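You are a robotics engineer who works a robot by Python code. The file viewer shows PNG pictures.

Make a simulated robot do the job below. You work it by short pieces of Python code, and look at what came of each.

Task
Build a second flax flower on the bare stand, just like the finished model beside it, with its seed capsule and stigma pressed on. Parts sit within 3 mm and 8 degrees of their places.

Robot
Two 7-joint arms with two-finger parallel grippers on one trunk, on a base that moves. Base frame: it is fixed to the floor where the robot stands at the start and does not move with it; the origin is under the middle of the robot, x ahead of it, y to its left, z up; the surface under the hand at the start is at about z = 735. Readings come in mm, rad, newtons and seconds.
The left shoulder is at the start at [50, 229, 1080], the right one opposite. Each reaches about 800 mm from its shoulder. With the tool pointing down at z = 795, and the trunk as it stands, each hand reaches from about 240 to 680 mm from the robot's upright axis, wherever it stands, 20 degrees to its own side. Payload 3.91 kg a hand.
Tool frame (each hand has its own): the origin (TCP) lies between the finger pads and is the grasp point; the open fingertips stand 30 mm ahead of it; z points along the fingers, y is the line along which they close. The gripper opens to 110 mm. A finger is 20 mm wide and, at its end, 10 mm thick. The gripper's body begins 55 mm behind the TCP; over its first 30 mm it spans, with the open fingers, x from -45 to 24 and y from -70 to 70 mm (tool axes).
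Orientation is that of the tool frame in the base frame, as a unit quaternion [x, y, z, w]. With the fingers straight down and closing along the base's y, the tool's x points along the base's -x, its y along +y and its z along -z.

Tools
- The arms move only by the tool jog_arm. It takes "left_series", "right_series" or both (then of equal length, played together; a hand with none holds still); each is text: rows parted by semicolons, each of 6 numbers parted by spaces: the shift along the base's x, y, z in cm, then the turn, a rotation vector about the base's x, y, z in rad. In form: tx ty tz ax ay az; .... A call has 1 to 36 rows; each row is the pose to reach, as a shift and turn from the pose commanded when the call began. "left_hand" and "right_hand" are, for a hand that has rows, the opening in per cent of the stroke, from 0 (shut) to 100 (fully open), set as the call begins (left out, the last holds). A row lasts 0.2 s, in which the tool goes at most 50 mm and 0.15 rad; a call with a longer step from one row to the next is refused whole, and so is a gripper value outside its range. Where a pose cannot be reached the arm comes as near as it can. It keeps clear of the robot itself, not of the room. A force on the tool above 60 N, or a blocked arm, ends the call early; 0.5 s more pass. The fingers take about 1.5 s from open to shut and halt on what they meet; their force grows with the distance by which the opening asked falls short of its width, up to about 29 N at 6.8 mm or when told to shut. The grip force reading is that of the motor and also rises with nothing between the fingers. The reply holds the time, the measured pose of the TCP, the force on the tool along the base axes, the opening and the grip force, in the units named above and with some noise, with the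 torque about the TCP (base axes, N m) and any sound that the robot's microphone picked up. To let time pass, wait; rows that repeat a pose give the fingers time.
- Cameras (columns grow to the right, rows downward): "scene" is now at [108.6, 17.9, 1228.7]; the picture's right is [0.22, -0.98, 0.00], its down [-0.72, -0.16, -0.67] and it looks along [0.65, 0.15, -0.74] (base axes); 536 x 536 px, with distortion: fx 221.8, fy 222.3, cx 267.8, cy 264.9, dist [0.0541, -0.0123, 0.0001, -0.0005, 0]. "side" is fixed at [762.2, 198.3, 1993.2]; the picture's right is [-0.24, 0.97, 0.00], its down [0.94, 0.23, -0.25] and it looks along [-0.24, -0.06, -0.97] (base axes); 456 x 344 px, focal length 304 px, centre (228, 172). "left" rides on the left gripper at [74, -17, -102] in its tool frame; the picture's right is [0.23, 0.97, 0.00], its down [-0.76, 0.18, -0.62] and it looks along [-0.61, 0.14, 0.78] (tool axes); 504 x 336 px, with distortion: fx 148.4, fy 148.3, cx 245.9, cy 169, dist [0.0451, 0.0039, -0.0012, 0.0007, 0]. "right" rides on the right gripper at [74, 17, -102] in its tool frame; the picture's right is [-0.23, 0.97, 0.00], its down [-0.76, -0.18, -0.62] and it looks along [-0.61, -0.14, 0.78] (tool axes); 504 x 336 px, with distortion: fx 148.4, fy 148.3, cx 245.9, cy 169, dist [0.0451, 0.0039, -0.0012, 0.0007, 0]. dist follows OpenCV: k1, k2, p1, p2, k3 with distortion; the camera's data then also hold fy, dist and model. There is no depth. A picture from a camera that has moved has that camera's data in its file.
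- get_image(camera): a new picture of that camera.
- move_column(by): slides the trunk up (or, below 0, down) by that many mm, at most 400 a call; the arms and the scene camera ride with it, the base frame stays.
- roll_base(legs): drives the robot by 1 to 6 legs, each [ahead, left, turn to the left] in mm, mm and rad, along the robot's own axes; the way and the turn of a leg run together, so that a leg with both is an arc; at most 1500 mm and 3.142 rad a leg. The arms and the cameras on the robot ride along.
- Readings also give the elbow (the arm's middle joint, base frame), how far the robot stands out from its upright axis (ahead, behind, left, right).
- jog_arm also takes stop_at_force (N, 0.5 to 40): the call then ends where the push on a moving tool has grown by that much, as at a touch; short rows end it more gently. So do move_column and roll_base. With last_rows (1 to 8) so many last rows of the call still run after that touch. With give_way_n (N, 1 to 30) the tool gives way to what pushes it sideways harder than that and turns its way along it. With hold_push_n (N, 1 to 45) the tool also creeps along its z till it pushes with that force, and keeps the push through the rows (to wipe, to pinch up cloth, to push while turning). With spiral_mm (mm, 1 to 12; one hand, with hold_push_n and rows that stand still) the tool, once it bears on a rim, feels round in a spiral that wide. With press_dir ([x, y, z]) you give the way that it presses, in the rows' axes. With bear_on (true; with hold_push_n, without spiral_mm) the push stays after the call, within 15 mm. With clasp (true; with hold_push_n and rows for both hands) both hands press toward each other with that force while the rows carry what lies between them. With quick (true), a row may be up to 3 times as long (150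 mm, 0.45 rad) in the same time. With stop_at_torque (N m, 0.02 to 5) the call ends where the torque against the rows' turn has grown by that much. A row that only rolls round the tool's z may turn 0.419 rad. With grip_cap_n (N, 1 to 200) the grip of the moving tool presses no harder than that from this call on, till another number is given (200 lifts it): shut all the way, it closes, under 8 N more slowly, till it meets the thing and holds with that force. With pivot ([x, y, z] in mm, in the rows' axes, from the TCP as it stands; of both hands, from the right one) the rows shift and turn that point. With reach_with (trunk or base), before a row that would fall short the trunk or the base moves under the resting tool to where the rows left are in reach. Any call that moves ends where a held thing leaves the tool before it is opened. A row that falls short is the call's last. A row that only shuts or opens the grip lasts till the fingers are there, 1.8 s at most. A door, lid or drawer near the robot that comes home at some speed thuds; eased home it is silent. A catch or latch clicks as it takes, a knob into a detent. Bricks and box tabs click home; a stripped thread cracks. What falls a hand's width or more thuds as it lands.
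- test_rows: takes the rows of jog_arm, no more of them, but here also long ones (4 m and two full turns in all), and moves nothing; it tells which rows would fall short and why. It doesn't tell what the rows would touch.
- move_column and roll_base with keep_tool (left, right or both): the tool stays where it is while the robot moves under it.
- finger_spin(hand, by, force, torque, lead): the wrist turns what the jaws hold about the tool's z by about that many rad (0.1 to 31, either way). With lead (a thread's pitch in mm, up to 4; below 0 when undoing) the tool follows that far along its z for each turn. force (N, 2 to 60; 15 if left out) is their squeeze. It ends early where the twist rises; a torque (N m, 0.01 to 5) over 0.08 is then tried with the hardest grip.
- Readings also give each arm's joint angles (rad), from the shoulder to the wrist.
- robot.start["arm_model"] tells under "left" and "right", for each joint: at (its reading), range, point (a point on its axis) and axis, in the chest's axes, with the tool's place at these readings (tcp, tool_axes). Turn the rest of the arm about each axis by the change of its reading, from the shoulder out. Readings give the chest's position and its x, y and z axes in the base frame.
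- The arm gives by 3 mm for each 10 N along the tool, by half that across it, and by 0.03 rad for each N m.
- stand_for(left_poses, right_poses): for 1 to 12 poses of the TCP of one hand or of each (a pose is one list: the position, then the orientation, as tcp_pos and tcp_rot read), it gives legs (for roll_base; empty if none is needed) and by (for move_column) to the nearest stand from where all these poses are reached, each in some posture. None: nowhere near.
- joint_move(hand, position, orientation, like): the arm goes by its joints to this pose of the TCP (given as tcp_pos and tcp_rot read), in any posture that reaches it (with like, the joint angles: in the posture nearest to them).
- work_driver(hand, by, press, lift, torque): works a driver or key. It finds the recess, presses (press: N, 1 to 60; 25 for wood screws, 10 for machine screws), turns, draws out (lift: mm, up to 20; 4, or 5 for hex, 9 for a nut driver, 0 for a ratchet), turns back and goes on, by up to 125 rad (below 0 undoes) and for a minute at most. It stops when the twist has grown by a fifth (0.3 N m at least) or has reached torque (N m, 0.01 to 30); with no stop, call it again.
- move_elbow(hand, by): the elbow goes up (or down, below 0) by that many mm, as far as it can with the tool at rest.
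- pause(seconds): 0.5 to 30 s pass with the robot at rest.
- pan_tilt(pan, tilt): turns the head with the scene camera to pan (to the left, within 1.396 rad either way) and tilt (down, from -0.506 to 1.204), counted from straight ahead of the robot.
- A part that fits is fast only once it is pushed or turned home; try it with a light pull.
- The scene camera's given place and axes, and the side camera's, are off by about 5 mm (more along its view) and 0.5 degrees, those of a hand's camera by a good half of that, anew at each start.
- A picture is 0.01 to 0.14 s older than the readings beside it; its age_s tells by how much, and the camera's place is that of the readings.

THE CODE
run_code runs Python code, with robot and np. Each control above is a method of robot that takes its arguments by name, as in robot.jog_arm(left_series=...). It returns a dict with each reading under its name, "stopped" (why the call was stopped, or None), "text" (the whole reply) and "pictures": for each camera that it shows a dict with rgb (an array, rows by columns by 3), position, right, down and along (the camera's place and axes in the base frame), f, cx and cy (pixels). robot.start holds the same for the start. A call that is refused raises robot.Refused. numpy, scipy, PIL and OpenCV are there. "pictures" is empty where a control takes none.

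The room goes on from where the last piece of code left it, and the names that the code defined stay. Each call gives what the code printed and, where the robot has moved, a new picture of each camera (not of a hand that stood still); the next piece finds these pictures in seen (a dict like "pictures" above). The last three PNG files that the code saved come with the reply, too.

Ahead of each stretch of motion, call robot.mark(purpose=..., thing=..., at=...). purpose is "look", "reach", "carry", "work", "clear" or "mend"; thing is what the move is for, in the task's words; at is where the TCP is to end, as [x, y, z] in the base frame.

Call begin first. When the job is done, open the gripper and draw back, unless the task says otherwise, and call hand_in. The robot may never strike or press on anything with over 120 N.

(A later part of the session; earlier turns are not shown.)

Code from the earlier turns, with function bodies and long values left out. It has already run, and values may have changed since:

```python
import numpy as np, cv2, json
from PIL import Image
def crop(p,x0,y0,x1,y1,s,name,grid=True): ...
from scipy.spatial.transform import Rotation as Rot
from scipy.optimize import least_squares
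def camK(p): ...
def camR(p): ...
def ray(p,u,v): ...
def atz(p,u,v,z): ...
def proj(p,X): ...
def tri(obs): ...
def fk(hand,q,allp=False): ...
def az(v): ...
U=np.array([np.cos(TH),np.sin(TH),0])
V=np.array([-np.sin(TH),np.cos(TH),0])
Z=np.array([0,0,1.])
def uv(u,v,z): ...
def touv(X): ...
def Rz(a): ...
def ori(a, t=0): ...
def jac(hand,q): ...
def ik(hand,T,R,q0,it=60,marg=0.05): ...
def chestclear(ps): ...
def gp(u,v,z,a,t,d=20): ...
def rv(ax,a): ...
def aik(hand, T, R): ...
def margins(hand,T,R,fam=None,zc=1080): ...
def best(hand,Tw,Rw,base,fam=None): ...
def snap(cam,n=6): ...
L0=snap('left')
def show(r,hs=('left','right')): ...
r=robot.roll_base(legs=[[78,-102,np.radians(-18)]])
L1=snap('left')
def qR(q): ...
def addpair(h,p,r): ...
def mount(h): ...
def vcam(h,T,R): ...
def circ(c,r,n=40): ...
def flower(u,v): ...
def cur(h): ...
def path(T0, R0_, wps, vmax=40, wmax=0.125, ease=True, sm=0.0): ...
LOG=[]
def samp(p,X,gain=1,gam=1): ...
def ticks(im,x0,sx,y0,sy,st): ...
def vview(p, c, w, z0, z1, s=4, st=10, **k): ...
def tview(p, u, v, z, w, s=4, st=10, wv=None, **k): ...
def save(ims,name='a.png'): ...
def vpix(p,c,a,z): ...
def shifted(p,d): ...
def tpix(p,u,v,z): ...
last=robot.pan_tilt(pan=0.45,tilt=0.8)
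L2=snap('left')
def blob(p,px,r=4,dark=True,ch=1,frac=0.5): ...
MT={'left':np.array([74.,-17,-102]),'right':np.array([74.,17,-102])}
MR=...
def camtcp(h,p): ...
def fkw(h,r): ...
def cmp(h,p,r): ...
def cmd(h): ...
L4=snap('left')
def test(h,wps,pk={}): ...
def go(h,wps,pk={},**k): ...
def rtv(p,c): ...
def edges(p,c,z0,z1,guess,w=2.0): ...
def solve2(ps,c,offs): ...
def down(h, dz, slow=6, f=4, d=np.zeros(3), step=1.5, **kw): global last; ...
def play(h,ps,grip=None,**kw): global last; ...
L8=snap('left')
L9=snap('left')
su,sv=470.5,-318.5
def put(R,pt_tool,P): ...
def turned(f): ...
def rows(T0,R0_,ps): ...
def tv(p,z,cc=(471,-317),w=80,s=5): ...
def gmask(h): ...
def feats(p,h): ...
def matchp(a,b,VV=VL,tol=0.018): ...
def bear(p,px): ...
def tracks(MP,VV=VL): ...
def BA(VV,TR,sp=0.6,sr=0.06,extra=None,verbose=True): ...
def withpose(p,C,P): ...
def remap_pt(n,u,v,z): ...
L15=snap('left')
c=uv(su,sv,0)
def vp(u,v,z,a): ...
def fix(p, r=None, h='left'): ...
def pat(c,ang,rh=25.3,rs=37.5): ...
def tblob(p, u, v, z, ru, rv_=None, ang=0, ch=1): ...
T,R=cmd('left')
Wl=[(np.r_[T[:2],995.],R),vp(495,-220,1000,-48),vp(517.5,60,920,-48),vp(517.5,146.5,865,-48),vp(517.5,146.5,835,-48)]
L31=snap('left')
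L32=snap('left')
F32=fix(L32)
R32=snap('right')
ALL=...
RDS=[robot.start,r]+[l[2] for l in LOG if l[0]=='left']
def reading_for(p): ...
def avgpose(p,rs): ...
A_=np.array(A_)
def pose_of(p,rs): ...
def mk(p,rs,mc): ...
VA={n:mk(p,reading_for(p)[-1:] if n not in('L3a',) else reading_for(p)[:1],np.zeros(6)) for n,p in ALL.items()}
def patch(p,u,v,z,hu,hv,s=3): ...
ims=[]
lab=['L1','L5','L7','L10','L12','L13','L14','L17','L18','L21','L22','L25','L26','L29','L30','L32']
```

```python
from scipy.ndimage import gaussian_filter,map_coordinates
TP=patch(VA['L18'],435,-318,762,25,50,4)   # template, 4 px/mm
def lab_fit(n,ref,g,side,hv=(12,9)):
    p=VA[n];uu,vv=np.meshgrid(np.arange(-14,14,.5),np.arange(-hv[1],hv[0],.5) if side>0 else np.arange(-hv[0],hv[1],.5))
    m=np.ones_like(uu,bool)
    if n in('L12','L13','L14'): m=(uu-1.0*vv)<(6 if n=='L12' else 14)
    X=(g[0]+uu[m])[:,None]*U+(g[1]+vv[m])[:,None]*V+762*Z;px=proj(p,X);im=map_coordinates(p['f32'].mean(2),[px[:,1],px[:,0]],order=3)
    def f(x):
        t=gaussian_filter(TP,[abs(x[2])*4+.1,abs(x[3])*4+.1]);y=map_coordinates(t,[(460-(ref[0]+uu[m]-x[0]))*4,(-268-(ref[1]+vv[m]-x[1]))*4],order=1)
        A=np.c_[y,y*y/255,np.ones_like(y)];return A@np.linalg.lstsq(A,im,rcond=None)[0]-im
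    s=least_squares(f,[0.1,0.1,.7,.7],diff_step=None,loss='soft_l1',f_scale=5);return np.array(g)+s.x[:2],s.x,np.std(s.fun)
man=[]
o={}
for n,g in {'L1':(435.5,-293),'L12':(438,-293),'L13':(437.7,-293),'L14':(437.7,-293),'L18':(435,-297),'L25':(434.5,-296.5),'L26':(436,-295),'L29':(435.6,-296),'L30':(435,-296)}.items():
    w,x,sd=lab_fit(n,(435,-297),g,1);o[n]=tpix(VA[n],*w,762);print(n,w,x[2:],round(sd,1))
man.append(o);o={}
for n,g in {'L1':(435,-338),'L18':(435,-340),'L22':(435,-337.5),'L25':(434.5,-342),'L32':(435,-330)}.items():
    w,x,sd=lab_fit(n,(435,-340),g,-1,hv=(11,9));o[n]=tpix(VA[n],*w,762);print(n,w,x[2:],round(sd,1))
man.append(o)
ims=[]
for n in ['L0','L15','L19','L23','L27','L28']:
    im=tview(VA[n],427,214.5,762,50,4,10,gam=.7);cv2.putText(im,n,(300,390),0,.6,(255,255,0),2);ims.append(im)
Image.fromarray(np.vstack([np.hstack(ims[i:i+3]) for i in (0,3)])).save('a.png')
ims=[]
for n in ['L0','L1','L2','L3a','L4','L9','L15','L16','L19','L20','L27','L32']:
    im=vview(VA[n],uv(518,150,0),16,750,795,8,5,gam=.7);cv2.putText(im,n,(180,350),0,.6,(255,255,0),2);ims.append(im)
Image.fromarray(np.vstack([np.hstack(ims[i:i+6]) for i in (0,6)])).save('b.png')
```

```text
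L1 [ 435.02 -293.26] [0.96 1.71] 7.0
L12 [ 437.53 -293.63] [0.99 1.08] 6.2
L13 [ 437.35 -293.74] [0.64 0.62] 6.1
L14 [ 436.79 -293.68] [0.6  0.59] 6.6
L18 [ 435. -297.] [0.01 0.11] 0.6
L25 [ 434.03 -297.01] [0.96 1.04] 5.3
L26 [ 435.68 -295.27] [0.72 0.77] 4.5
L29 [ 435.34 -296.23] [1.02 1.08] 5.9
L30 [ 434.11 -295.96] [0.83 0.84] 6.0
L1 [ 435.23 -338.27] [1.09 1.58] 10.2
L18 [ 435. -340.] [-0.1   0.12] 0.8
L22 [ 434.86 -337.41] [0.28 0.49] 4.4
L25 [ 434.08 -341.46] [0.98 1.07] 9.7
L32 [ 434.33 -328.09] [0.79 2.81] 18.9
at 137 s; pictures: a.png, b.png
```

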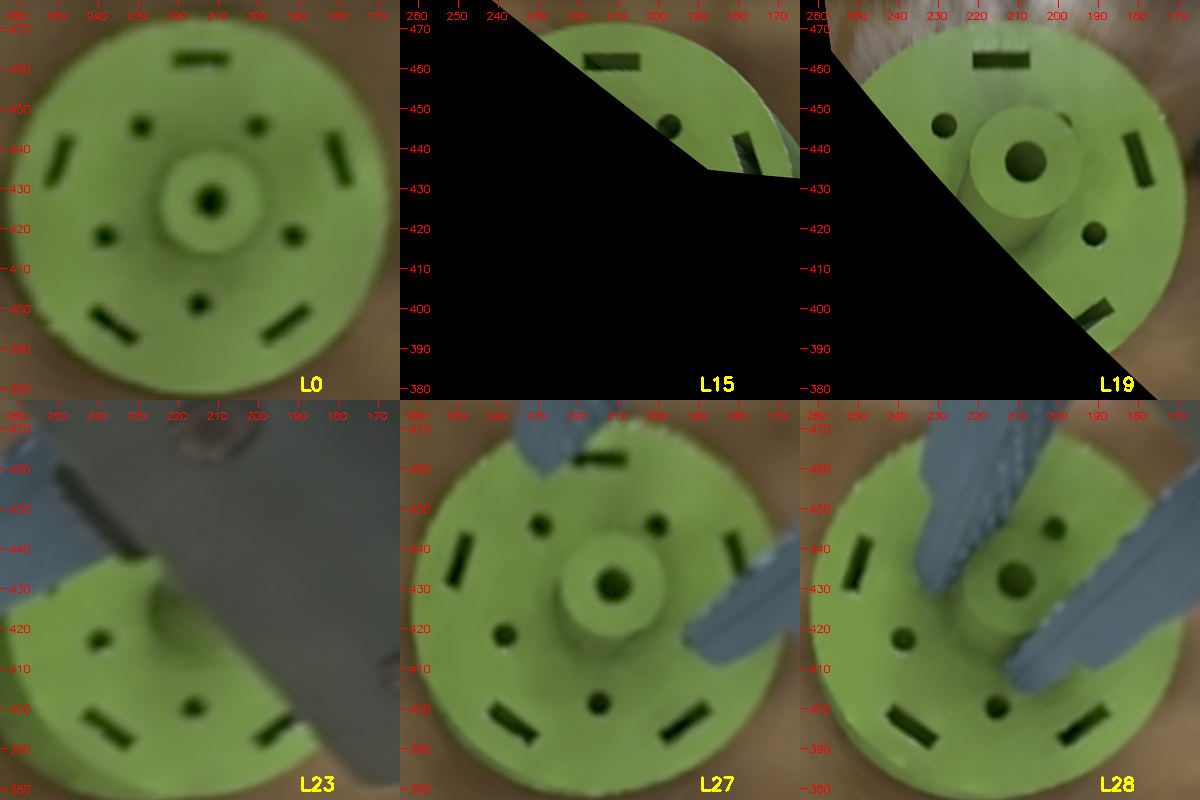

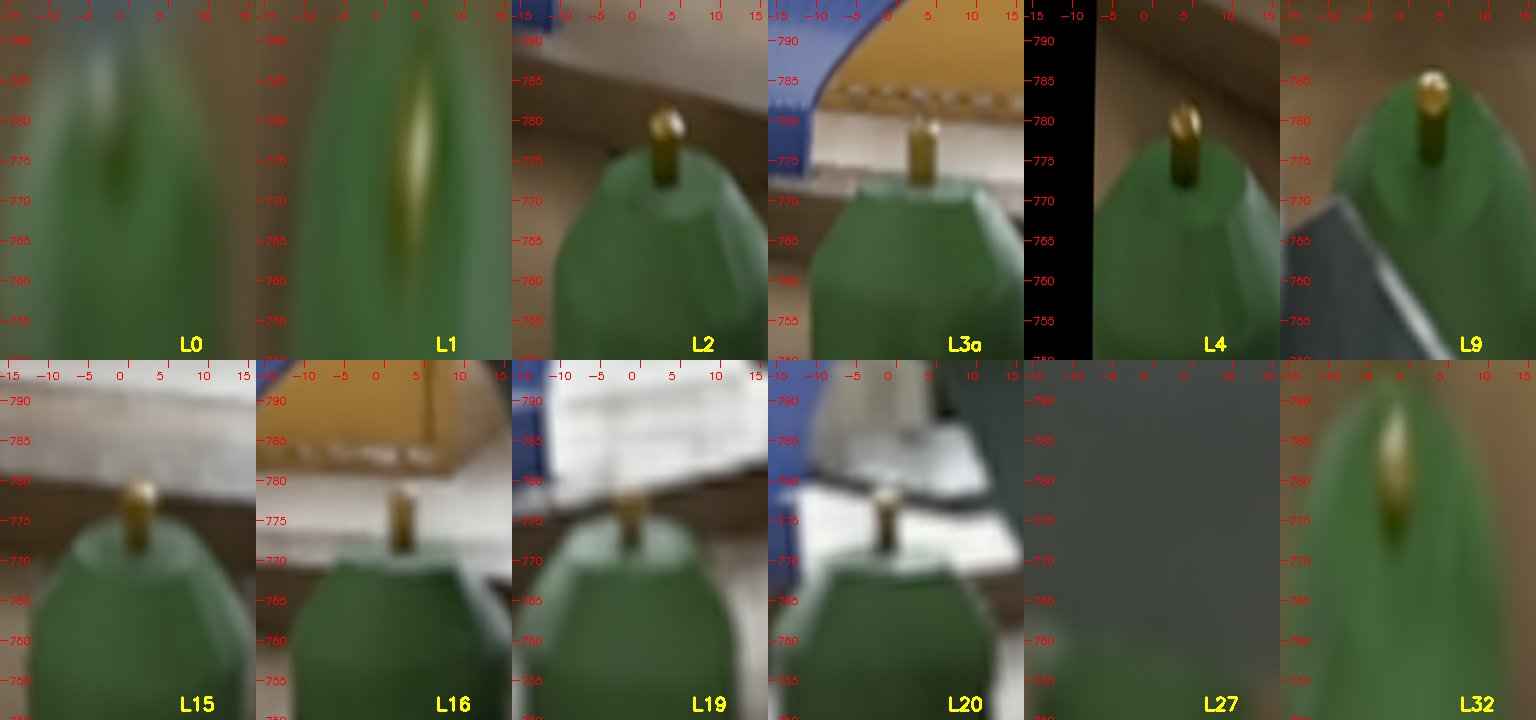

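```python
H,S_=pat((426,214.2),0,24.5,36.3)
hv={'L0':[0,1,2,3,4],'L19':[1,3],'L23':[0,4],'L27':[0,2,3,4],'L28':[0,2,4]};sv_={'L0':[0,1,2,3,4],'L15':[0],'L19':[0,4],'L23':[2],'L27':[1,2,3],'L28':[1,2,3]}
for k in range(5):
    o={n:tpix(VA[n],*tblob(VA[n],*(H[k]+({'L23':[-1,1.5],'L28':[-1,1]}.get(n,[0,0]))),762,5.3),762) for n in hv if k in hv[n]}
    if len(o)>1: man.append(o)
    o={n:tpix(VA[n],*tblob(VA[n],*(S_[k]+({'L23':[-1,1.5],'L28':[-1,1],'L15':[0,-2.5]}.get(n,[0,0]))),762,4.8,9.5,72*k),762) for n in sv_ if k in sv_[n]}
    if len(o)>1: man.append(o)
man.append({n:tpix(VA[n],*tblob(VA[n],*g,762,8),762) for n,g in {'L0':(426.7,212),'L19':(436.7,208.3),'L27':(431,211.5),'L28':(432,210.7)}.items()})
cc=uv(518,150,0)
man.append({n:vpix(VA[n],cc,*g) for n,g in {'L2':(3.2,779.3),'L3a':(3.2,779.3),'L4':(4.1,779.6),'L9':(3.0,783.4),'L15':(1.4,778.0),'L16':(2.2,777.6),'L19':(-1.3,777.6),'L20':(-1.1,777.6),'L32':(-1.8,782.5)}.items()})
man.append({'L0':blob(L0,tpix(L0,516.3,96.8,769),3.2),'L1':blob(L1,tpix(L1,516.3,96.8,769),3.2),'L2':blob(L2,(310.3,109.5),5.5),'L3a':(303.3,164.6),'L4':blob(L4,(380.7,61),8),'L8':blob(L8,tpix(L8,516.3,95,771),6),'L9':blob(L9,tpix(L9,517,95,771),8),'L15':blob(L15,tpix(L15,516.7,96,771),5)})
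TM=[[(v,bear(VA[v],px)) for v,px in m.items()] for m in man]
VB={n:VA[n] for n in VA if any(n in m for m in man)}
x2,X2,e2,ti2,PO2=BA(VB,TM,sp=0.4,sr=0.06)
for k in range(len(TM)): print(touv(X2[k]),np.linalg.norm(e2[ti2==k],axis=1).round(2))
```

```text
mount t [ 0.19  2.73 -1.49] +- [0.32 0.37 0.32] r deg [0.049, 0.08, -0.086] +- [0.08, 0.071, 0.064] median px 0.085
  L0 [-0.07 -0.05 -0.04] [-0.01  0.01 -0.02] [0.33 0.32 0.38]
  L1 [0.06 0.1  0.01] [ 0.02 -0.   -0.  ] [0.35 0.35 0.37]
  L2 [-0.07  0.01 -0.13] [-0.    0.01  0.  ] [0.32 0.26 0.27]
  L3a [ 0.01  0.17 -0.58] [-0.02  0.03  0.01] [0.35 0.26 0.26]
  L4 [-0.04 -0.05 -0.1 ] [-0.01  0.01 -0.  ] [0.32 0.32 0.32]
  L8 [ 0.28 -0.2   0.23] [-0.01 -0.03 -0.  ] [0.34 0.32 0.37]
  L9 [0.09 0.38 0.01] [ 0.02 -0.    0.02] [0.33 0.31 0.34]
  L12 [-0.26 -0.14 -0.02] [-0.02  0.02  0.  ] [0.32 0.32 0.4 ]
  L13 [-0.14 -0.2  -0.04] [-0.02  0.01  0.  ] [0.29 0.3  0.4 ]
  L14 [ 0.23 -0.24 -0.06] [-0.01 -0.02 -0.  ] [0.29 0.3  0.4 ]
  L15 [ 0.45 -0.53  0.67] [ 0.02 -0.04 -0.05] [0.33 0.25 0.27]
  L16 [0.04 0.04 0.22] [ 0.01 -0.01  0.  ] [0.37 0.29 0.26]
  L18 [-0.31  0.26 -0.25] [0.01 0.03 0.  ] [0.35 0.28 0.36]
  L19 [-0.03 -0.25 -0.02] [-0.01 -0.   -0.  ] [0.32 0.24 0.32]
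  L20 [-0.02 -0.05  0.06] [-0. -0. -0.] [0.39 0.28 0.27]
  L22 [ 0.18 -0.32  0.34] [-0.03 -0.03  0.  ] [0.33 0.35 0.37]
  L23 [ 0.13 -0.    0.01] [ 0.   -0.01  0.01] [0.3  0.37 0.38]
  L25 [ 0.36  0.54 -0.04] [ 0.08 -0.03  0.01] [0.33 0.34 0.4 ]
  L26 [-0.39 -0.16 -0.03] [-0.03  0.03 -0.  ] [0.32 0.31 0.4 ]
  L27 [-0.52  0.27 -0.18] [0.01 0.05 0.01] [0.26 0.25 0.34]
  L28 [-0.04  0.03 -0.01] [ 0.    0.   -0.01] [0.26 0.24 0.33]
  L29 [-0.14  0.18 -0.02] [0.02 0.02 0.  ] [0.33 0.33 0.4 ]
  L30 [0.34 0.12 0.02] [ 0.02 -0.03  0.  ] [0.32 0.32 0.4 ]
  L32 [-0.14  0.09 -0.04] [-0.02  0.01  0.03] [0.31 0.27 0.37]
[ 436.17 -296.25  761.39] [0.13 0.09 0.05 0.07 0.06 0.19 0.18 0.09 0.14]
[ 436.4  -340.75  760.86] [0.14 0.19 0.2  0.37 0.14]
[401.9  214.48 763.35] [0.08 0.06 0.08 0.11]
[460.12 215.92 765.85] [1.21 0.81 0.28]
[419.12 191.1  763.28] [0. 0.]
[437.73 249.76 763.42] [0.07 0.07 0.04]
[446.39 200.41 763.66] [0.01 0.09 0.07]
[396.56 236.15 763.8 ] [0.1  0.09 0.12 0.05]
[446.44 229.3  763.48] [0.1  0.03 0.05]
[397.11 192.79 762.68] [0.06 0.01 0.03]
[418.93 238.03 763.21] [0.05 0.   0.14 0.09]
[438.66 179.39 762.67] [0.15 0.05]
[426.61 214.64 777.11] [0.01 0.03 0.16 0.09]
[522.02 149.93 779.74] [0.04 0.83 0.05 0.08 0.2  0.1  0.78 0.05 0.12]
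[516.83  96.83 772.71] [0.09 0.06 0.02 0.08 0.02 0.1  0.02 0.1 ]
at 137 s; pictures: none, as the robot has not moved
```

```python
MC=x2[:6].copy()
def fix(p,r=None): return mk(p,[r or last],MC)
def look(n=6):
    p=snap('left',n);return fix(p)
def terr():
    T,R=cmd('left');Tf=.72*fkw('left',last)[0]+.28*cur('left')[0];return Tf-T
F32=fix(L32);print('capsule pin seen',touv(atz(F32,*vpix(VA['L32'],cc,-1.8,782.5),779.7)),'track err',touv(terr()))
go('left',[vp(522,150,780.5,-48)],pk=dict(vmax=20),stop_at_force=4)
assert not last['stopped']
go('left',[],grip=0,hold=1,grip_cap_n=200)
F33=look();print('T',touv(F33['T']))
save([tview(F33,522,150,773.5,25,10,5,gam=.7)])
assert 24<last['left_finger_gap']<29
robot.mark(purpose="carry",thing="seed capsule",at=list(uv(471.6,-318.7,965)))
T,R=cmd('left')
Wl=[(T+45*Z,R),vp(520,60,920,-48),vp(505,-100,990,-48),vp(485,-260,1003,-48),vp(471.6,-318.7,1000,-48),vp(471.6,-318.7,985,-48)]
go('left',Wl,pk=dict(sm=14))
F34=look();R34=snap('right');print('T',touv(F34['T']))
save([vview(F34,uv(su,sv,0),30,880,1000,7,5,gam=.6),vview(R34,uv(su,sv,0),30,905,995,9,5,gam=.6),tview(F34,su,sv,912,50,7,10,gam=.7)],'b.png')
```

```text
capsule pin seen [522.36 149.77 779.7 ] track err [ 0.48  0.22 -1.15]
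t 140.1 stop None uvz [521.59 149.19 780.8 ] F [0.17 0.26 0.  ] Tq [-0.01, -0.01, 0.01] gap 42.0 gf 0.0
   rows 5 err [-0.41 -0.81  0.3 ] rot [ 0.22 -0.07 -0.24] q [1.005, 1.679, -1.731, 1.88, 1.377, -0.867, 0.005] chest z 1162.2
    ["left joints allow a turn about the tool's z of: [2.967, -2.967]"]
t 140.8 stop None uvz [521.56 149.09 780.8 ] F [-0.05 -0.19 -0.5 ] Tq [0.0, 0.02, -0.01] gap 27.5 gf 29.6
   rows 1 err [-0.44 -0.91  0.3 ] rot [ 0.22 -0.07 -0.24] q [1.005, 1.677, -1.731, 1.88, 1.377, -0.867, 0.003] chest z 1162.2
    ["left joints allow a turn about the tool's z of: [2.967, -2.967]"]
T [521.58 149.77 779.92]
t 144.6 stop None uvz [ 471.89 -319.11  985.8 ] F [-0.03 -0.1  -0.3 ] Tq [0.0, -0.01, 0.0] gap 27.5 gf 28.8
   rows 17 err [ 0.29 -0.41  0.8 ] rot [ 0.22 -0.07 -0.24] q [1.499, 0.442, -1.445, 1.613, 1.508, -1.67, 0.901] chest z 1166.2
    ["left joints allow a turn about the tool's z of: [3.84, -2.094]"]
T [ 471.12 -319.15  985.9 ]
at 145 s; pictures: scene, left, side, a.png, b.png
```

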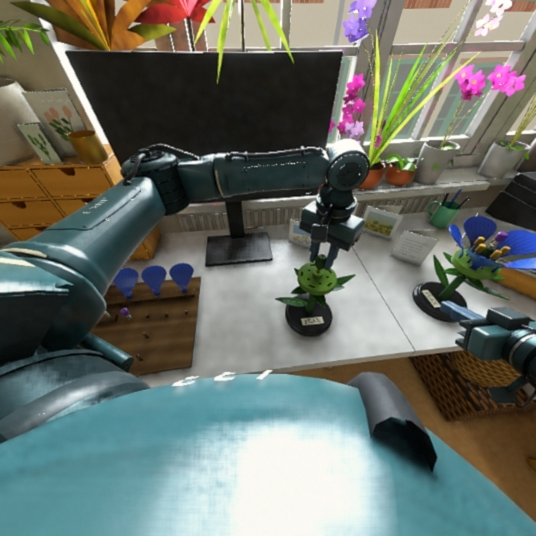

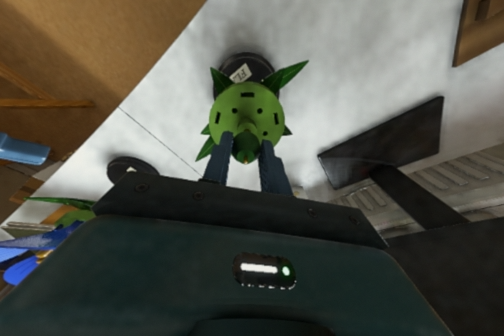

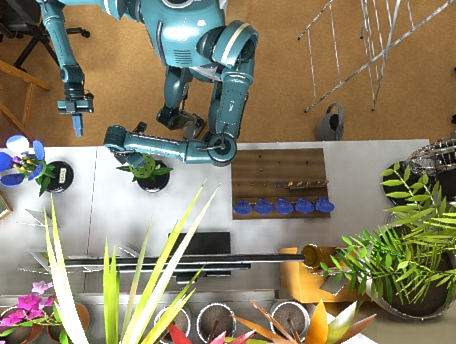

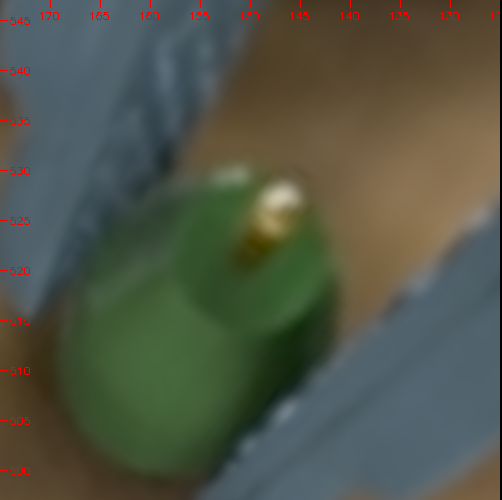

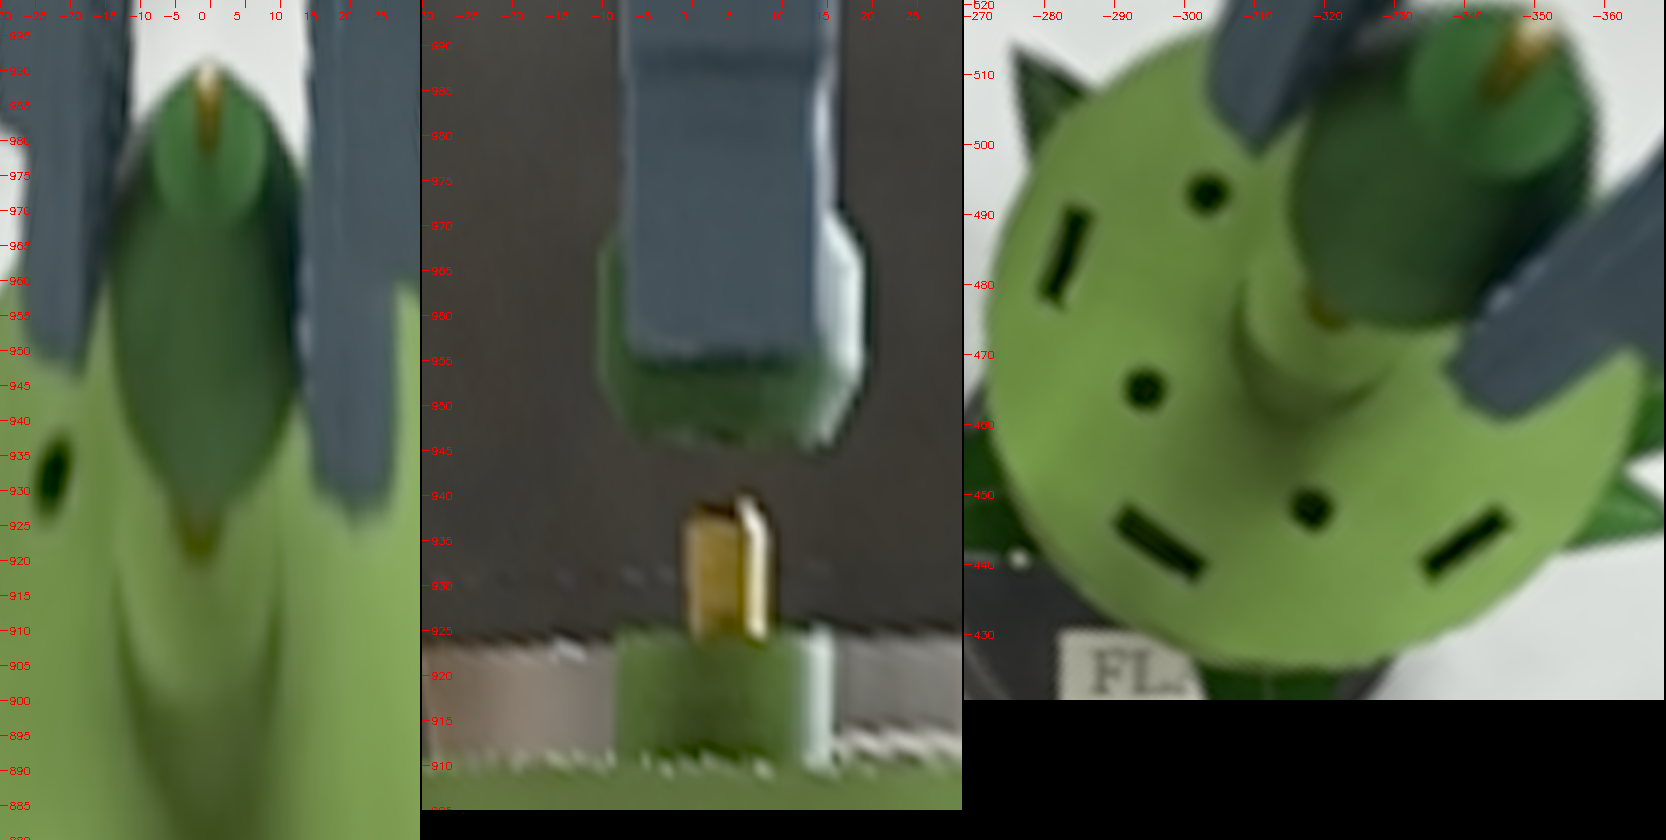

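```python
RH,RS=24.65,36.85
def discfit(p,hs,ss,c0=(472.3,-318.3),a0=0,z=912.,freez=True):
    H,S_=pat(c0,a0,RH,RS);Hm={k:tblob(p,*H[k],z,5.3) for k in hs};Sm={k:tblob(p,*S_[k],z,4.8,9.5,72*k+a0) for k in ss}
    px={('h',k):tpix(p,*Hm[k],z) for k in Hm};px.update({('s',k):tpix(p,*Sm[k],z) for k in Sm})
    def f(x):
        h,s=pat(x[:2],x[2],RH,RS);zz=x[3]
        return np.r_[np.concatenate([tpix(p,*(h if t=='h' else s)[k],zz)-px[t,k] for t,k in px])/.1,(x[3]-z)/(3 if freez else .01)]
    s=least_squares(f,[*c0,a0,z]);return s.x,np.abs(s.fun[:-1]).max()*.1
print(discfit(F34,[0,3,4],[1,2,3]));print(discfit(fix(L31,reading_for(L31)[-1]),[0,4],[1,2,3]))
d=solve2([F34,R34],c,[-1.1,-0.5]);print(touv(d))
T,R=cmd('left');z0=F34['T'][2]
play('left',[(T+d-z*Z,R) for z in [1.5,3,4.5,6,7.5,9,10.5,12,13.5,15,16.5,18,19.5,21,22.5]],stop_at_force=7)
F35=look();R35=snap('right');print('T',touv(F35['T']),'sunk',z0-F35['T'][2])
save([vview(R35,uv(su,sv,0),30,900,980,9,5,gam=.6),vview(F35,uv(su,sv,0),30,880,1000,6,5,gam=.6)])
```

```text
(array([ 472.68, -317.86,    0.07,  912.32]), np.float64(0.5009530605959753))
(array([ 473.63, -319.35,    0.01,  908.54]), np.float64(0.7090180400692816))
[0.45 1.03 0.  ]
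t 147.8 stop None uvz [ 471.89 -319.11  963.6 ] F [ 0.7  -0.08  2.  ] Tq [-0.02, 0.0, 0.04] gap 27.5 gf 28.5
   rows 15 err [-0.16 -1.44  1.1 ] rot [ 0.08 -0.14 -0.24] q [1.461, 0.449, -1.463, 1.616, 1.473, -1.635, 0.895]
    ['heard: snap']
T [ 471.93 -318.16  964.04] sunk 21.85241302361453
at 148 s; pictures: scene, left, side, a.png
```

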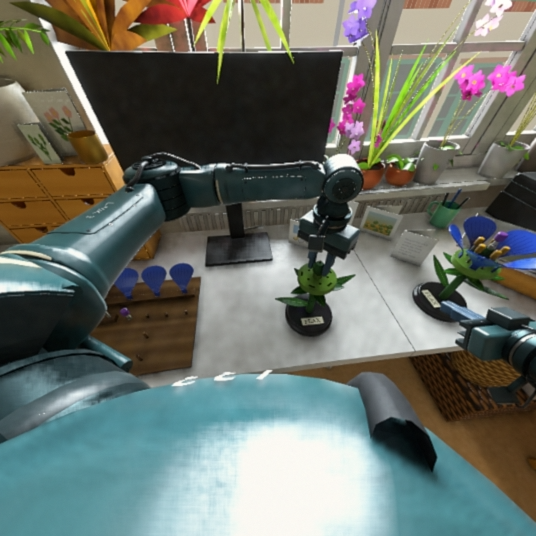

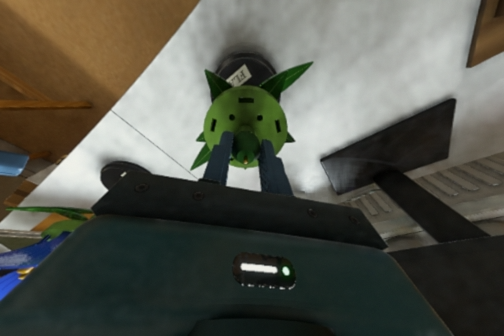

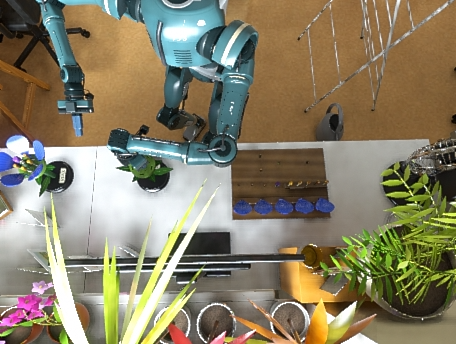

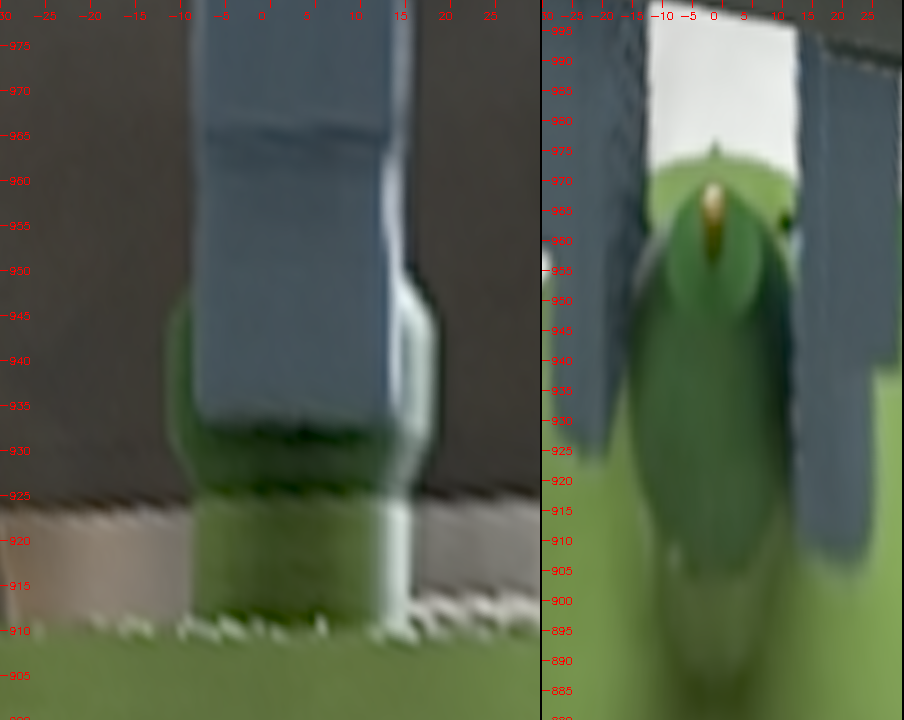

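```python
VC={n:mk(p,reading_for(p)[-1:] if n!='L3a' else reading_for(p)[:1],MC) for n,p in ALL.items()}
cs=uv(522,200,0)
save([vview(p,cs,16,735,795,8,5,gam=.7) for p in (VC['L3a'],VC['L15'],VC['L16'],VC['L19'],VC['L20'])]+[tview(F33,522,200,786,16,10,5,gam=.7)])
def dview(p,x,z=None,s=7,w=50):
    z=z or x[3];im=tview(p,472,-318,z,w,s,10,gam=.7);H,S_=pat(x[:2],x[2],RH,RS)
    for q in H+S_: cv2.drawMarker(im,(int(round((-318+w-q[1])*s)),int(round((472+w-q[0])*s))),(255,0,0),0,9,1)
    return im
x,e=discfit(F35,[0,4],[1,2,3]);print(x,e)
save([dview(F34,discfit(F34,[0,3,4],[1,2,3])[0]),dview(F35,x)],'b.png')
```

```text
[ 472.64 -318.61    0.17  912.02] 0.4587274202741014
at 148 s; pictures: a.png, b.png
```

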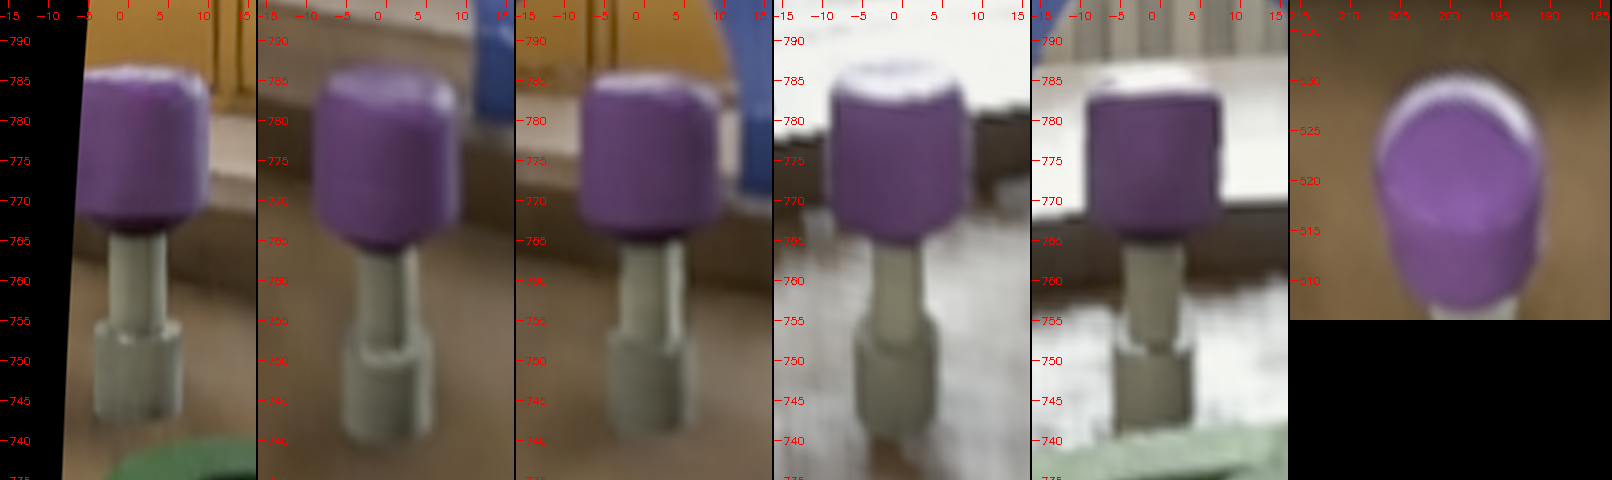

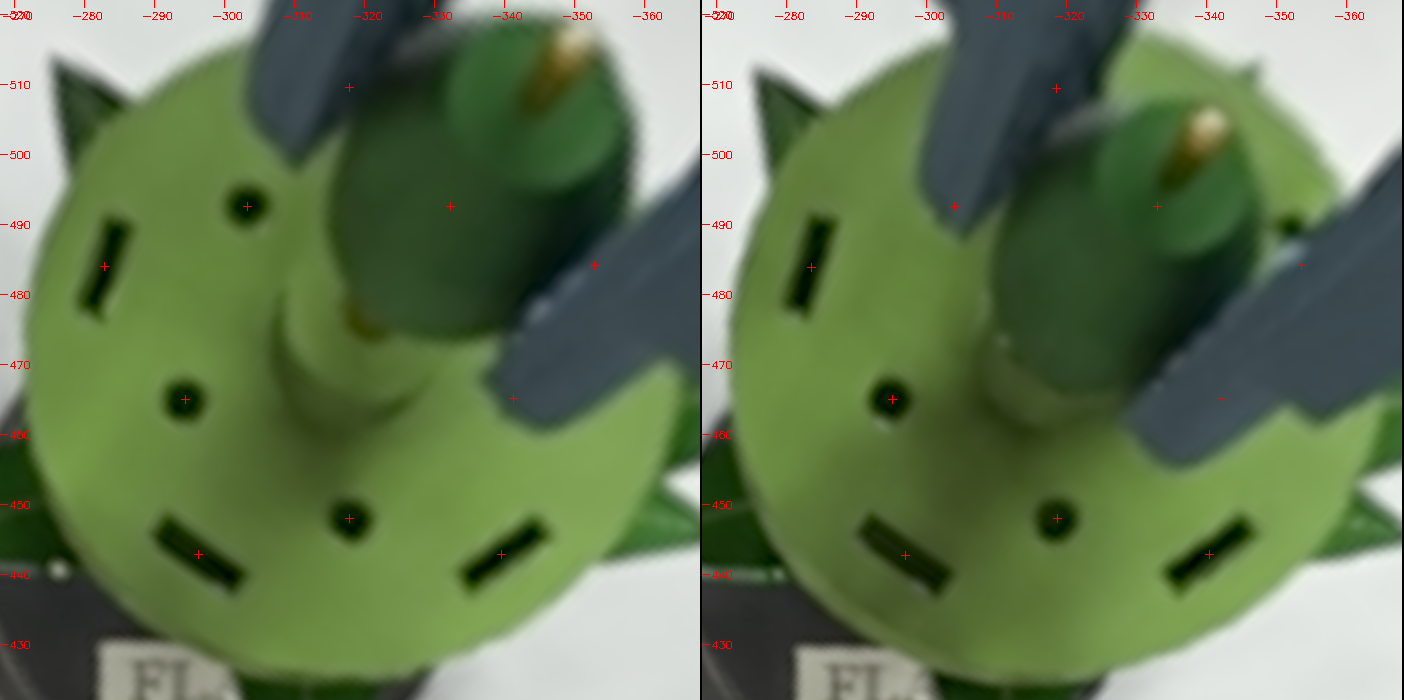

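```python
T,R=cmd('left')
Wl=[(np.r_[T[:2],1015.],R),vp(495,-220,1015,-48),vp(520,100,920,-48),vp(522.2,199.2,875,-48),vp(522.2,199.2,799,-48)]
robot.mark(purpose="clear",thing="seed capsule",at=list(Wl[0][0]))
go('left',[],grip=39,hold=1)
robot.mark(purpose="reach",thing="stigma",at=list(Wl[-1][0]))
go('left',Wl,pk=dict(sm=14),grip=36)
F36=look();R36=snap('right');print('T',touv(F36['T']))
save([tview(F36,522,199,785,25,10,5,gam=.7),vview(R36,uv(su,sv,0),30,900,980,9,5,gam=.6)])
```

```text
t 148.4 stop None uvz [ 471.41 -317.43  962.2 ] F [ 0.62 -0.37 -0.9 ] Tq [0.02, -0.02, -0.02] gap 38.9 gf 0.1
   rows 1 err [-0.64  0.24 -0.3 ] rot [ 0.08 -0.14 -0.24] q [1.457, 0.452, -1.463, 1.621, 1.47, -1.632, 0.895] chest z 1166.2
    ["left joints allow a turn about the tool's z of: [3.84, -2.094]"]
t 152.7 stop None uvz [522.57 198.82 798.1 ] F [ 0.44 -1.05 -0.3 ] Tq [0.05, -0.01, -0.02] gap 35.8 gf 0.1
   rows 19 err [ 0.37 -0.38 -0.9 ] rot [ 0.08 -0.14 -0.24] q [1.112, 1.798, -1.806, 1.843, 1.477, -0.885, -0.197] chest z 1163.1
    ["left joints allow a turn about the tool's z of: [2.793, -3.142]"]
T [521.85 198.78 799.55]
at 153 s; pictures: scene, left, side, a.png
```

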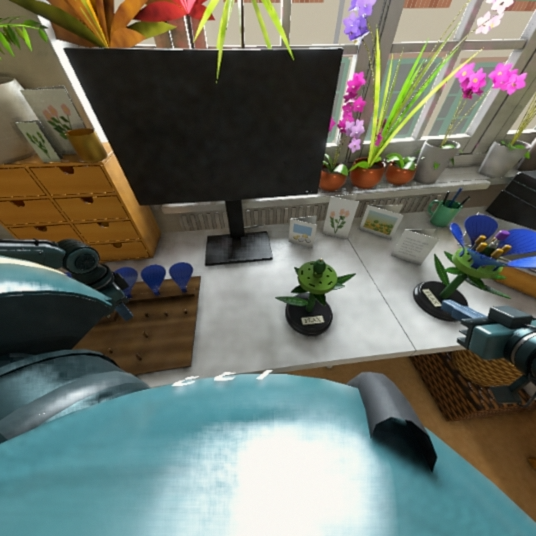

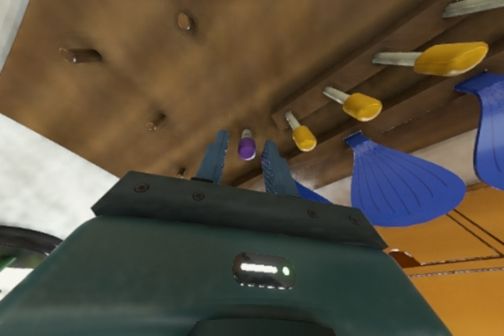

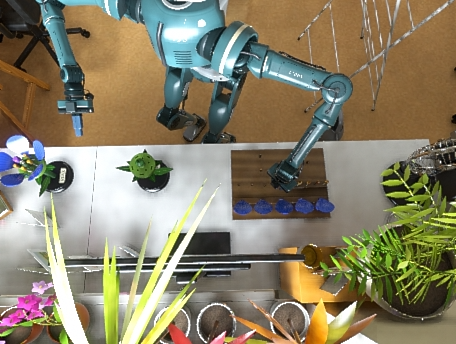

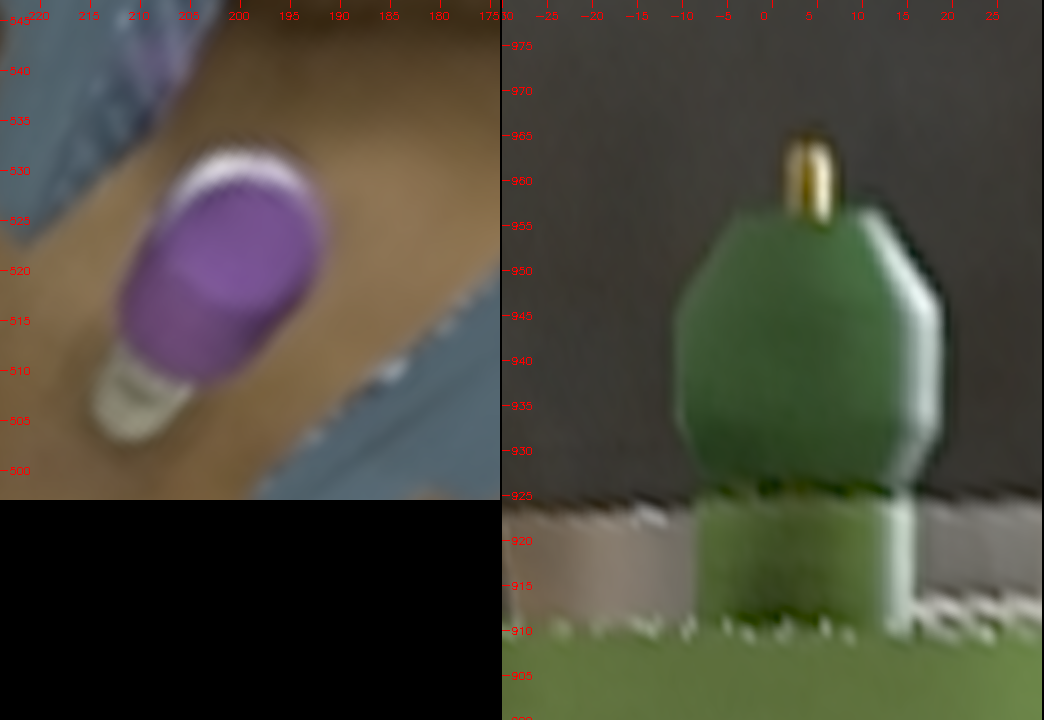

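```python
T,R=cmd('left')
go('left',[(T+uv(1.0,.8,0),R)],grip=0,hold=4,grip_cap_n=24)
F37=look();print('T',touv(F37['T']))
if last['left_grasp_force']<12: go('left',[],hold=2)
assert 14<last['left_finger_gap']<19
robot.mark(purpose="carry",thing="stigma",at=list(uv(472.4,-318.3,1014)))
T,R=cmd('left')
Wl=[(T+40*Z,R),vp(520,110,930,-48),vp(505,-100,1025,-48),vp(485,-260,1045,-48),vp(472.3,-318.3,1042,-48),vp(472.3,-318.3,1026,-48)]
go('left',Wl,pk=dict(sm=14))
F38=look();R38=snap('right');print('T',touv(F38['T']))
save([vview(F38,uv(su,sv,0),20,935,1025,10,5,gam=.6),vview(R38,uv(su,sv,0),20,935,1025,10,5,gam=.6),tview(F37,522,199,785,25,10,5,gam=.7)])
```

```text
t 153.8 stop None uvz [524.96 199.63 799.1 ] F [-0.   -1.55  0.  ] Tq [-0.01, 0.02, -0.01] gap 16.5 gf 20.3
   rows 5 err [ 1.76 -0.37  0.1 ] rot [ 0.08 -0.14 -0.24] q [1.112, 1.796, -1.805, 1.838, 1.48, -0.885, -0.202] chest z 1163.1
    ["left joints allow a turn about the tool's z of: [2.793, -3.142]"]
T [523.65 199.47 799.72]
t 157.8 stop None uvz [ 471.48 -317.55 1025.7 ] F [ 0.91  0.69 -0.6 ] Tq [0.02, 0.0, 0.02] gap 16.5 gf 20.3
   rows 18 err [-0.82  0.75 -0.3 ] rot [ 0.08 -0.14 -0.24] q [1.534, 0.438, -1.379, 1.607, 1.541, -1.747, 0.901] chest z 1171.3
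    ["left joints allow a turn about the tool's z of: [3.84, -2.094]"]
T [ 471.72 -317.93 1026.18]
at 158 s; pictures: scene, left, side, a.png
```

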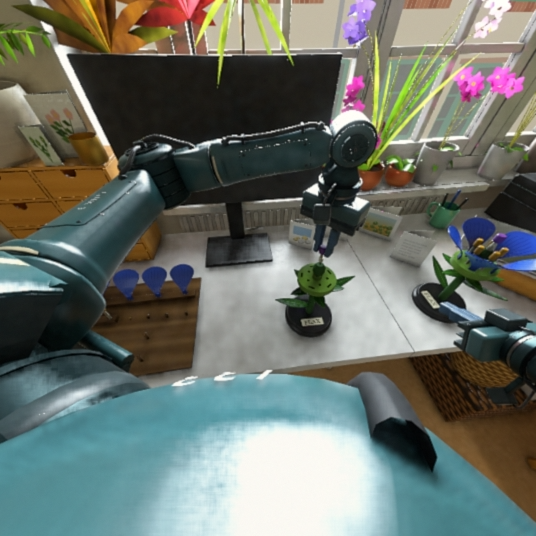

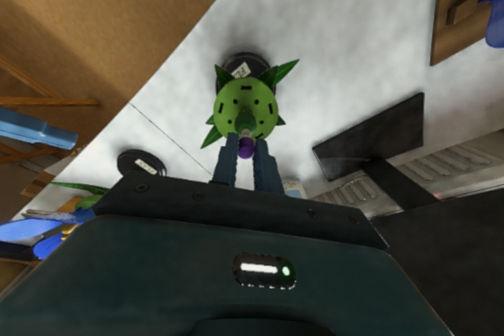

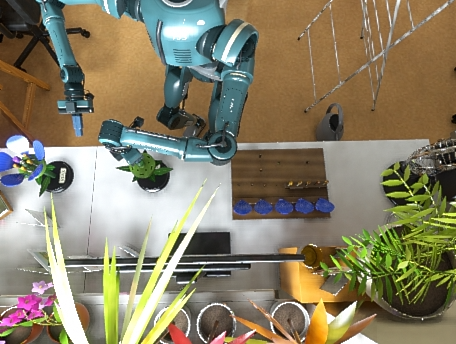

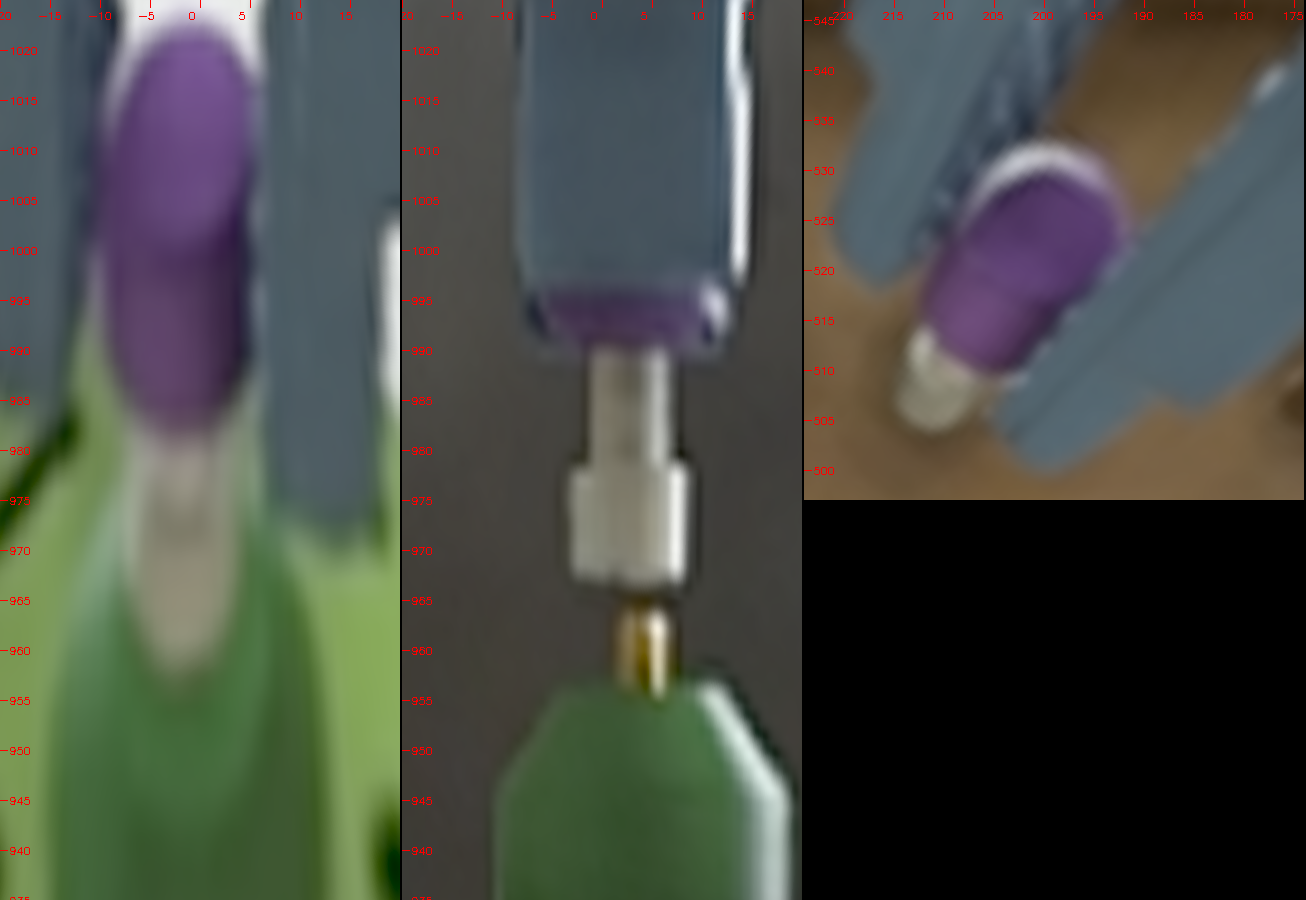

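```python
eL=edges(F38,c,932,944,[-15.3,13.2]),edges(F38,c,965,971,[-7.4,4.0],1.5);eR=edges(R38,c,958,962,[1.6,6.8],1.3),edges(R38,c,969,976,[-3.2,8.7],1.5),edges(R38,c,935,943,[-10.7,19],1.5);print(eL,eR,discfit(F38,[0,2,3,4],[2,3]))
d=solve2([F38,R38],c,[0.5,1.4]);print(touv(d))
T,R=cmd('left');z0=F38['T'][2]
play('left',[(T+d-z*Z,R) for z in [0.2,1,2,3,4,5,6,7.2,8.4,9.6,10.8,12,13]],stop_at_force=7)
F39=look();R39=snap('right');print('T',touv(F39['T']),'sunk',z0-F39['T'][2])
save([vview(F39,uv(su,sv,0),20,925,1015,10,5,gam=.6),vview(R39,uv(su,sv,0),20,925,1015,10,5,gam=.6)])
```

```text
(array([-15.21,  13.09]), array([-7.57,  3.51])) (array([1.78, 6.23]), array([-3.01,  8.12]), array([-10.87,  18.41])) (array([ 472.36, -317.58,    0.43,  915.91]), np.float64(0.8164660857876243))
[ 0.76 -1.19  0.  ]
t 160.7 stop None uvz [ 473.29 -319.69 1013.6 ] F [-1.35  1.91  1.9 ] Tq [0.02, -0.04, 0.03] gap 16.5 gf 20.4
   rows 13 err [ 0.22 -0.2   0.6 ] rot [ 0.22 -0.07 -0.24] q [1.513, 0.435, -1.389, 1.6, 1.522, -1.731, 0.894]
    ['heard: snap']
T [ 472.99 -319.35 1014.04] sunk 12.135765124263116
at 161 s; pictures: scene, left, side, a.png
```

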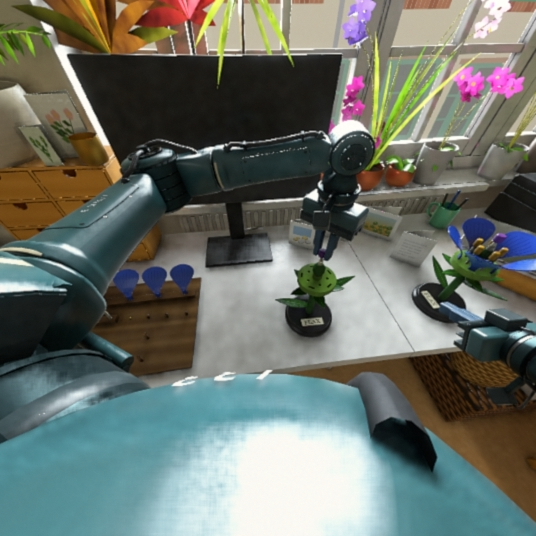

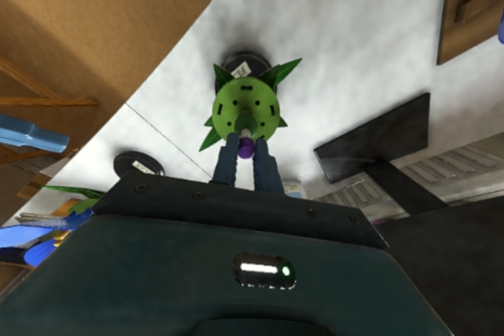

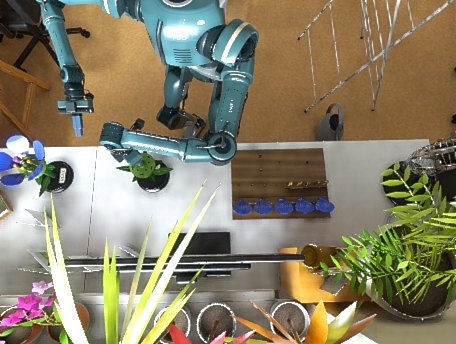

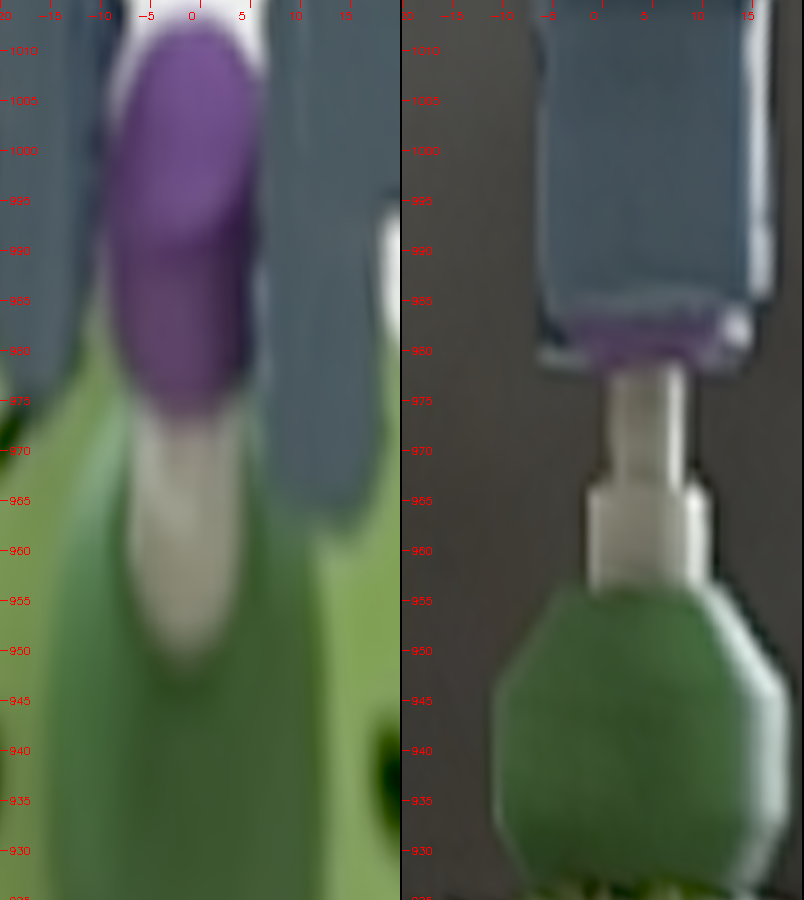

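```python
save([vview(p,uv(522,246,0),12,745,825,9,5,gam=.7) for p in (VC['L15'],VC['L16'],VC['L19'],VC['L20'],VC['L28'],F33,F36)])
save([tview(VC['L27'],530,316,758,35,6,10,wv=100,gam=.7)],'b.png');save([tview(F36,530,300,758,35,6,10,wv=85,gam=.7)],'c.png')
```

```text
at 161 s; pictures: a.png, b.png, c.png
```

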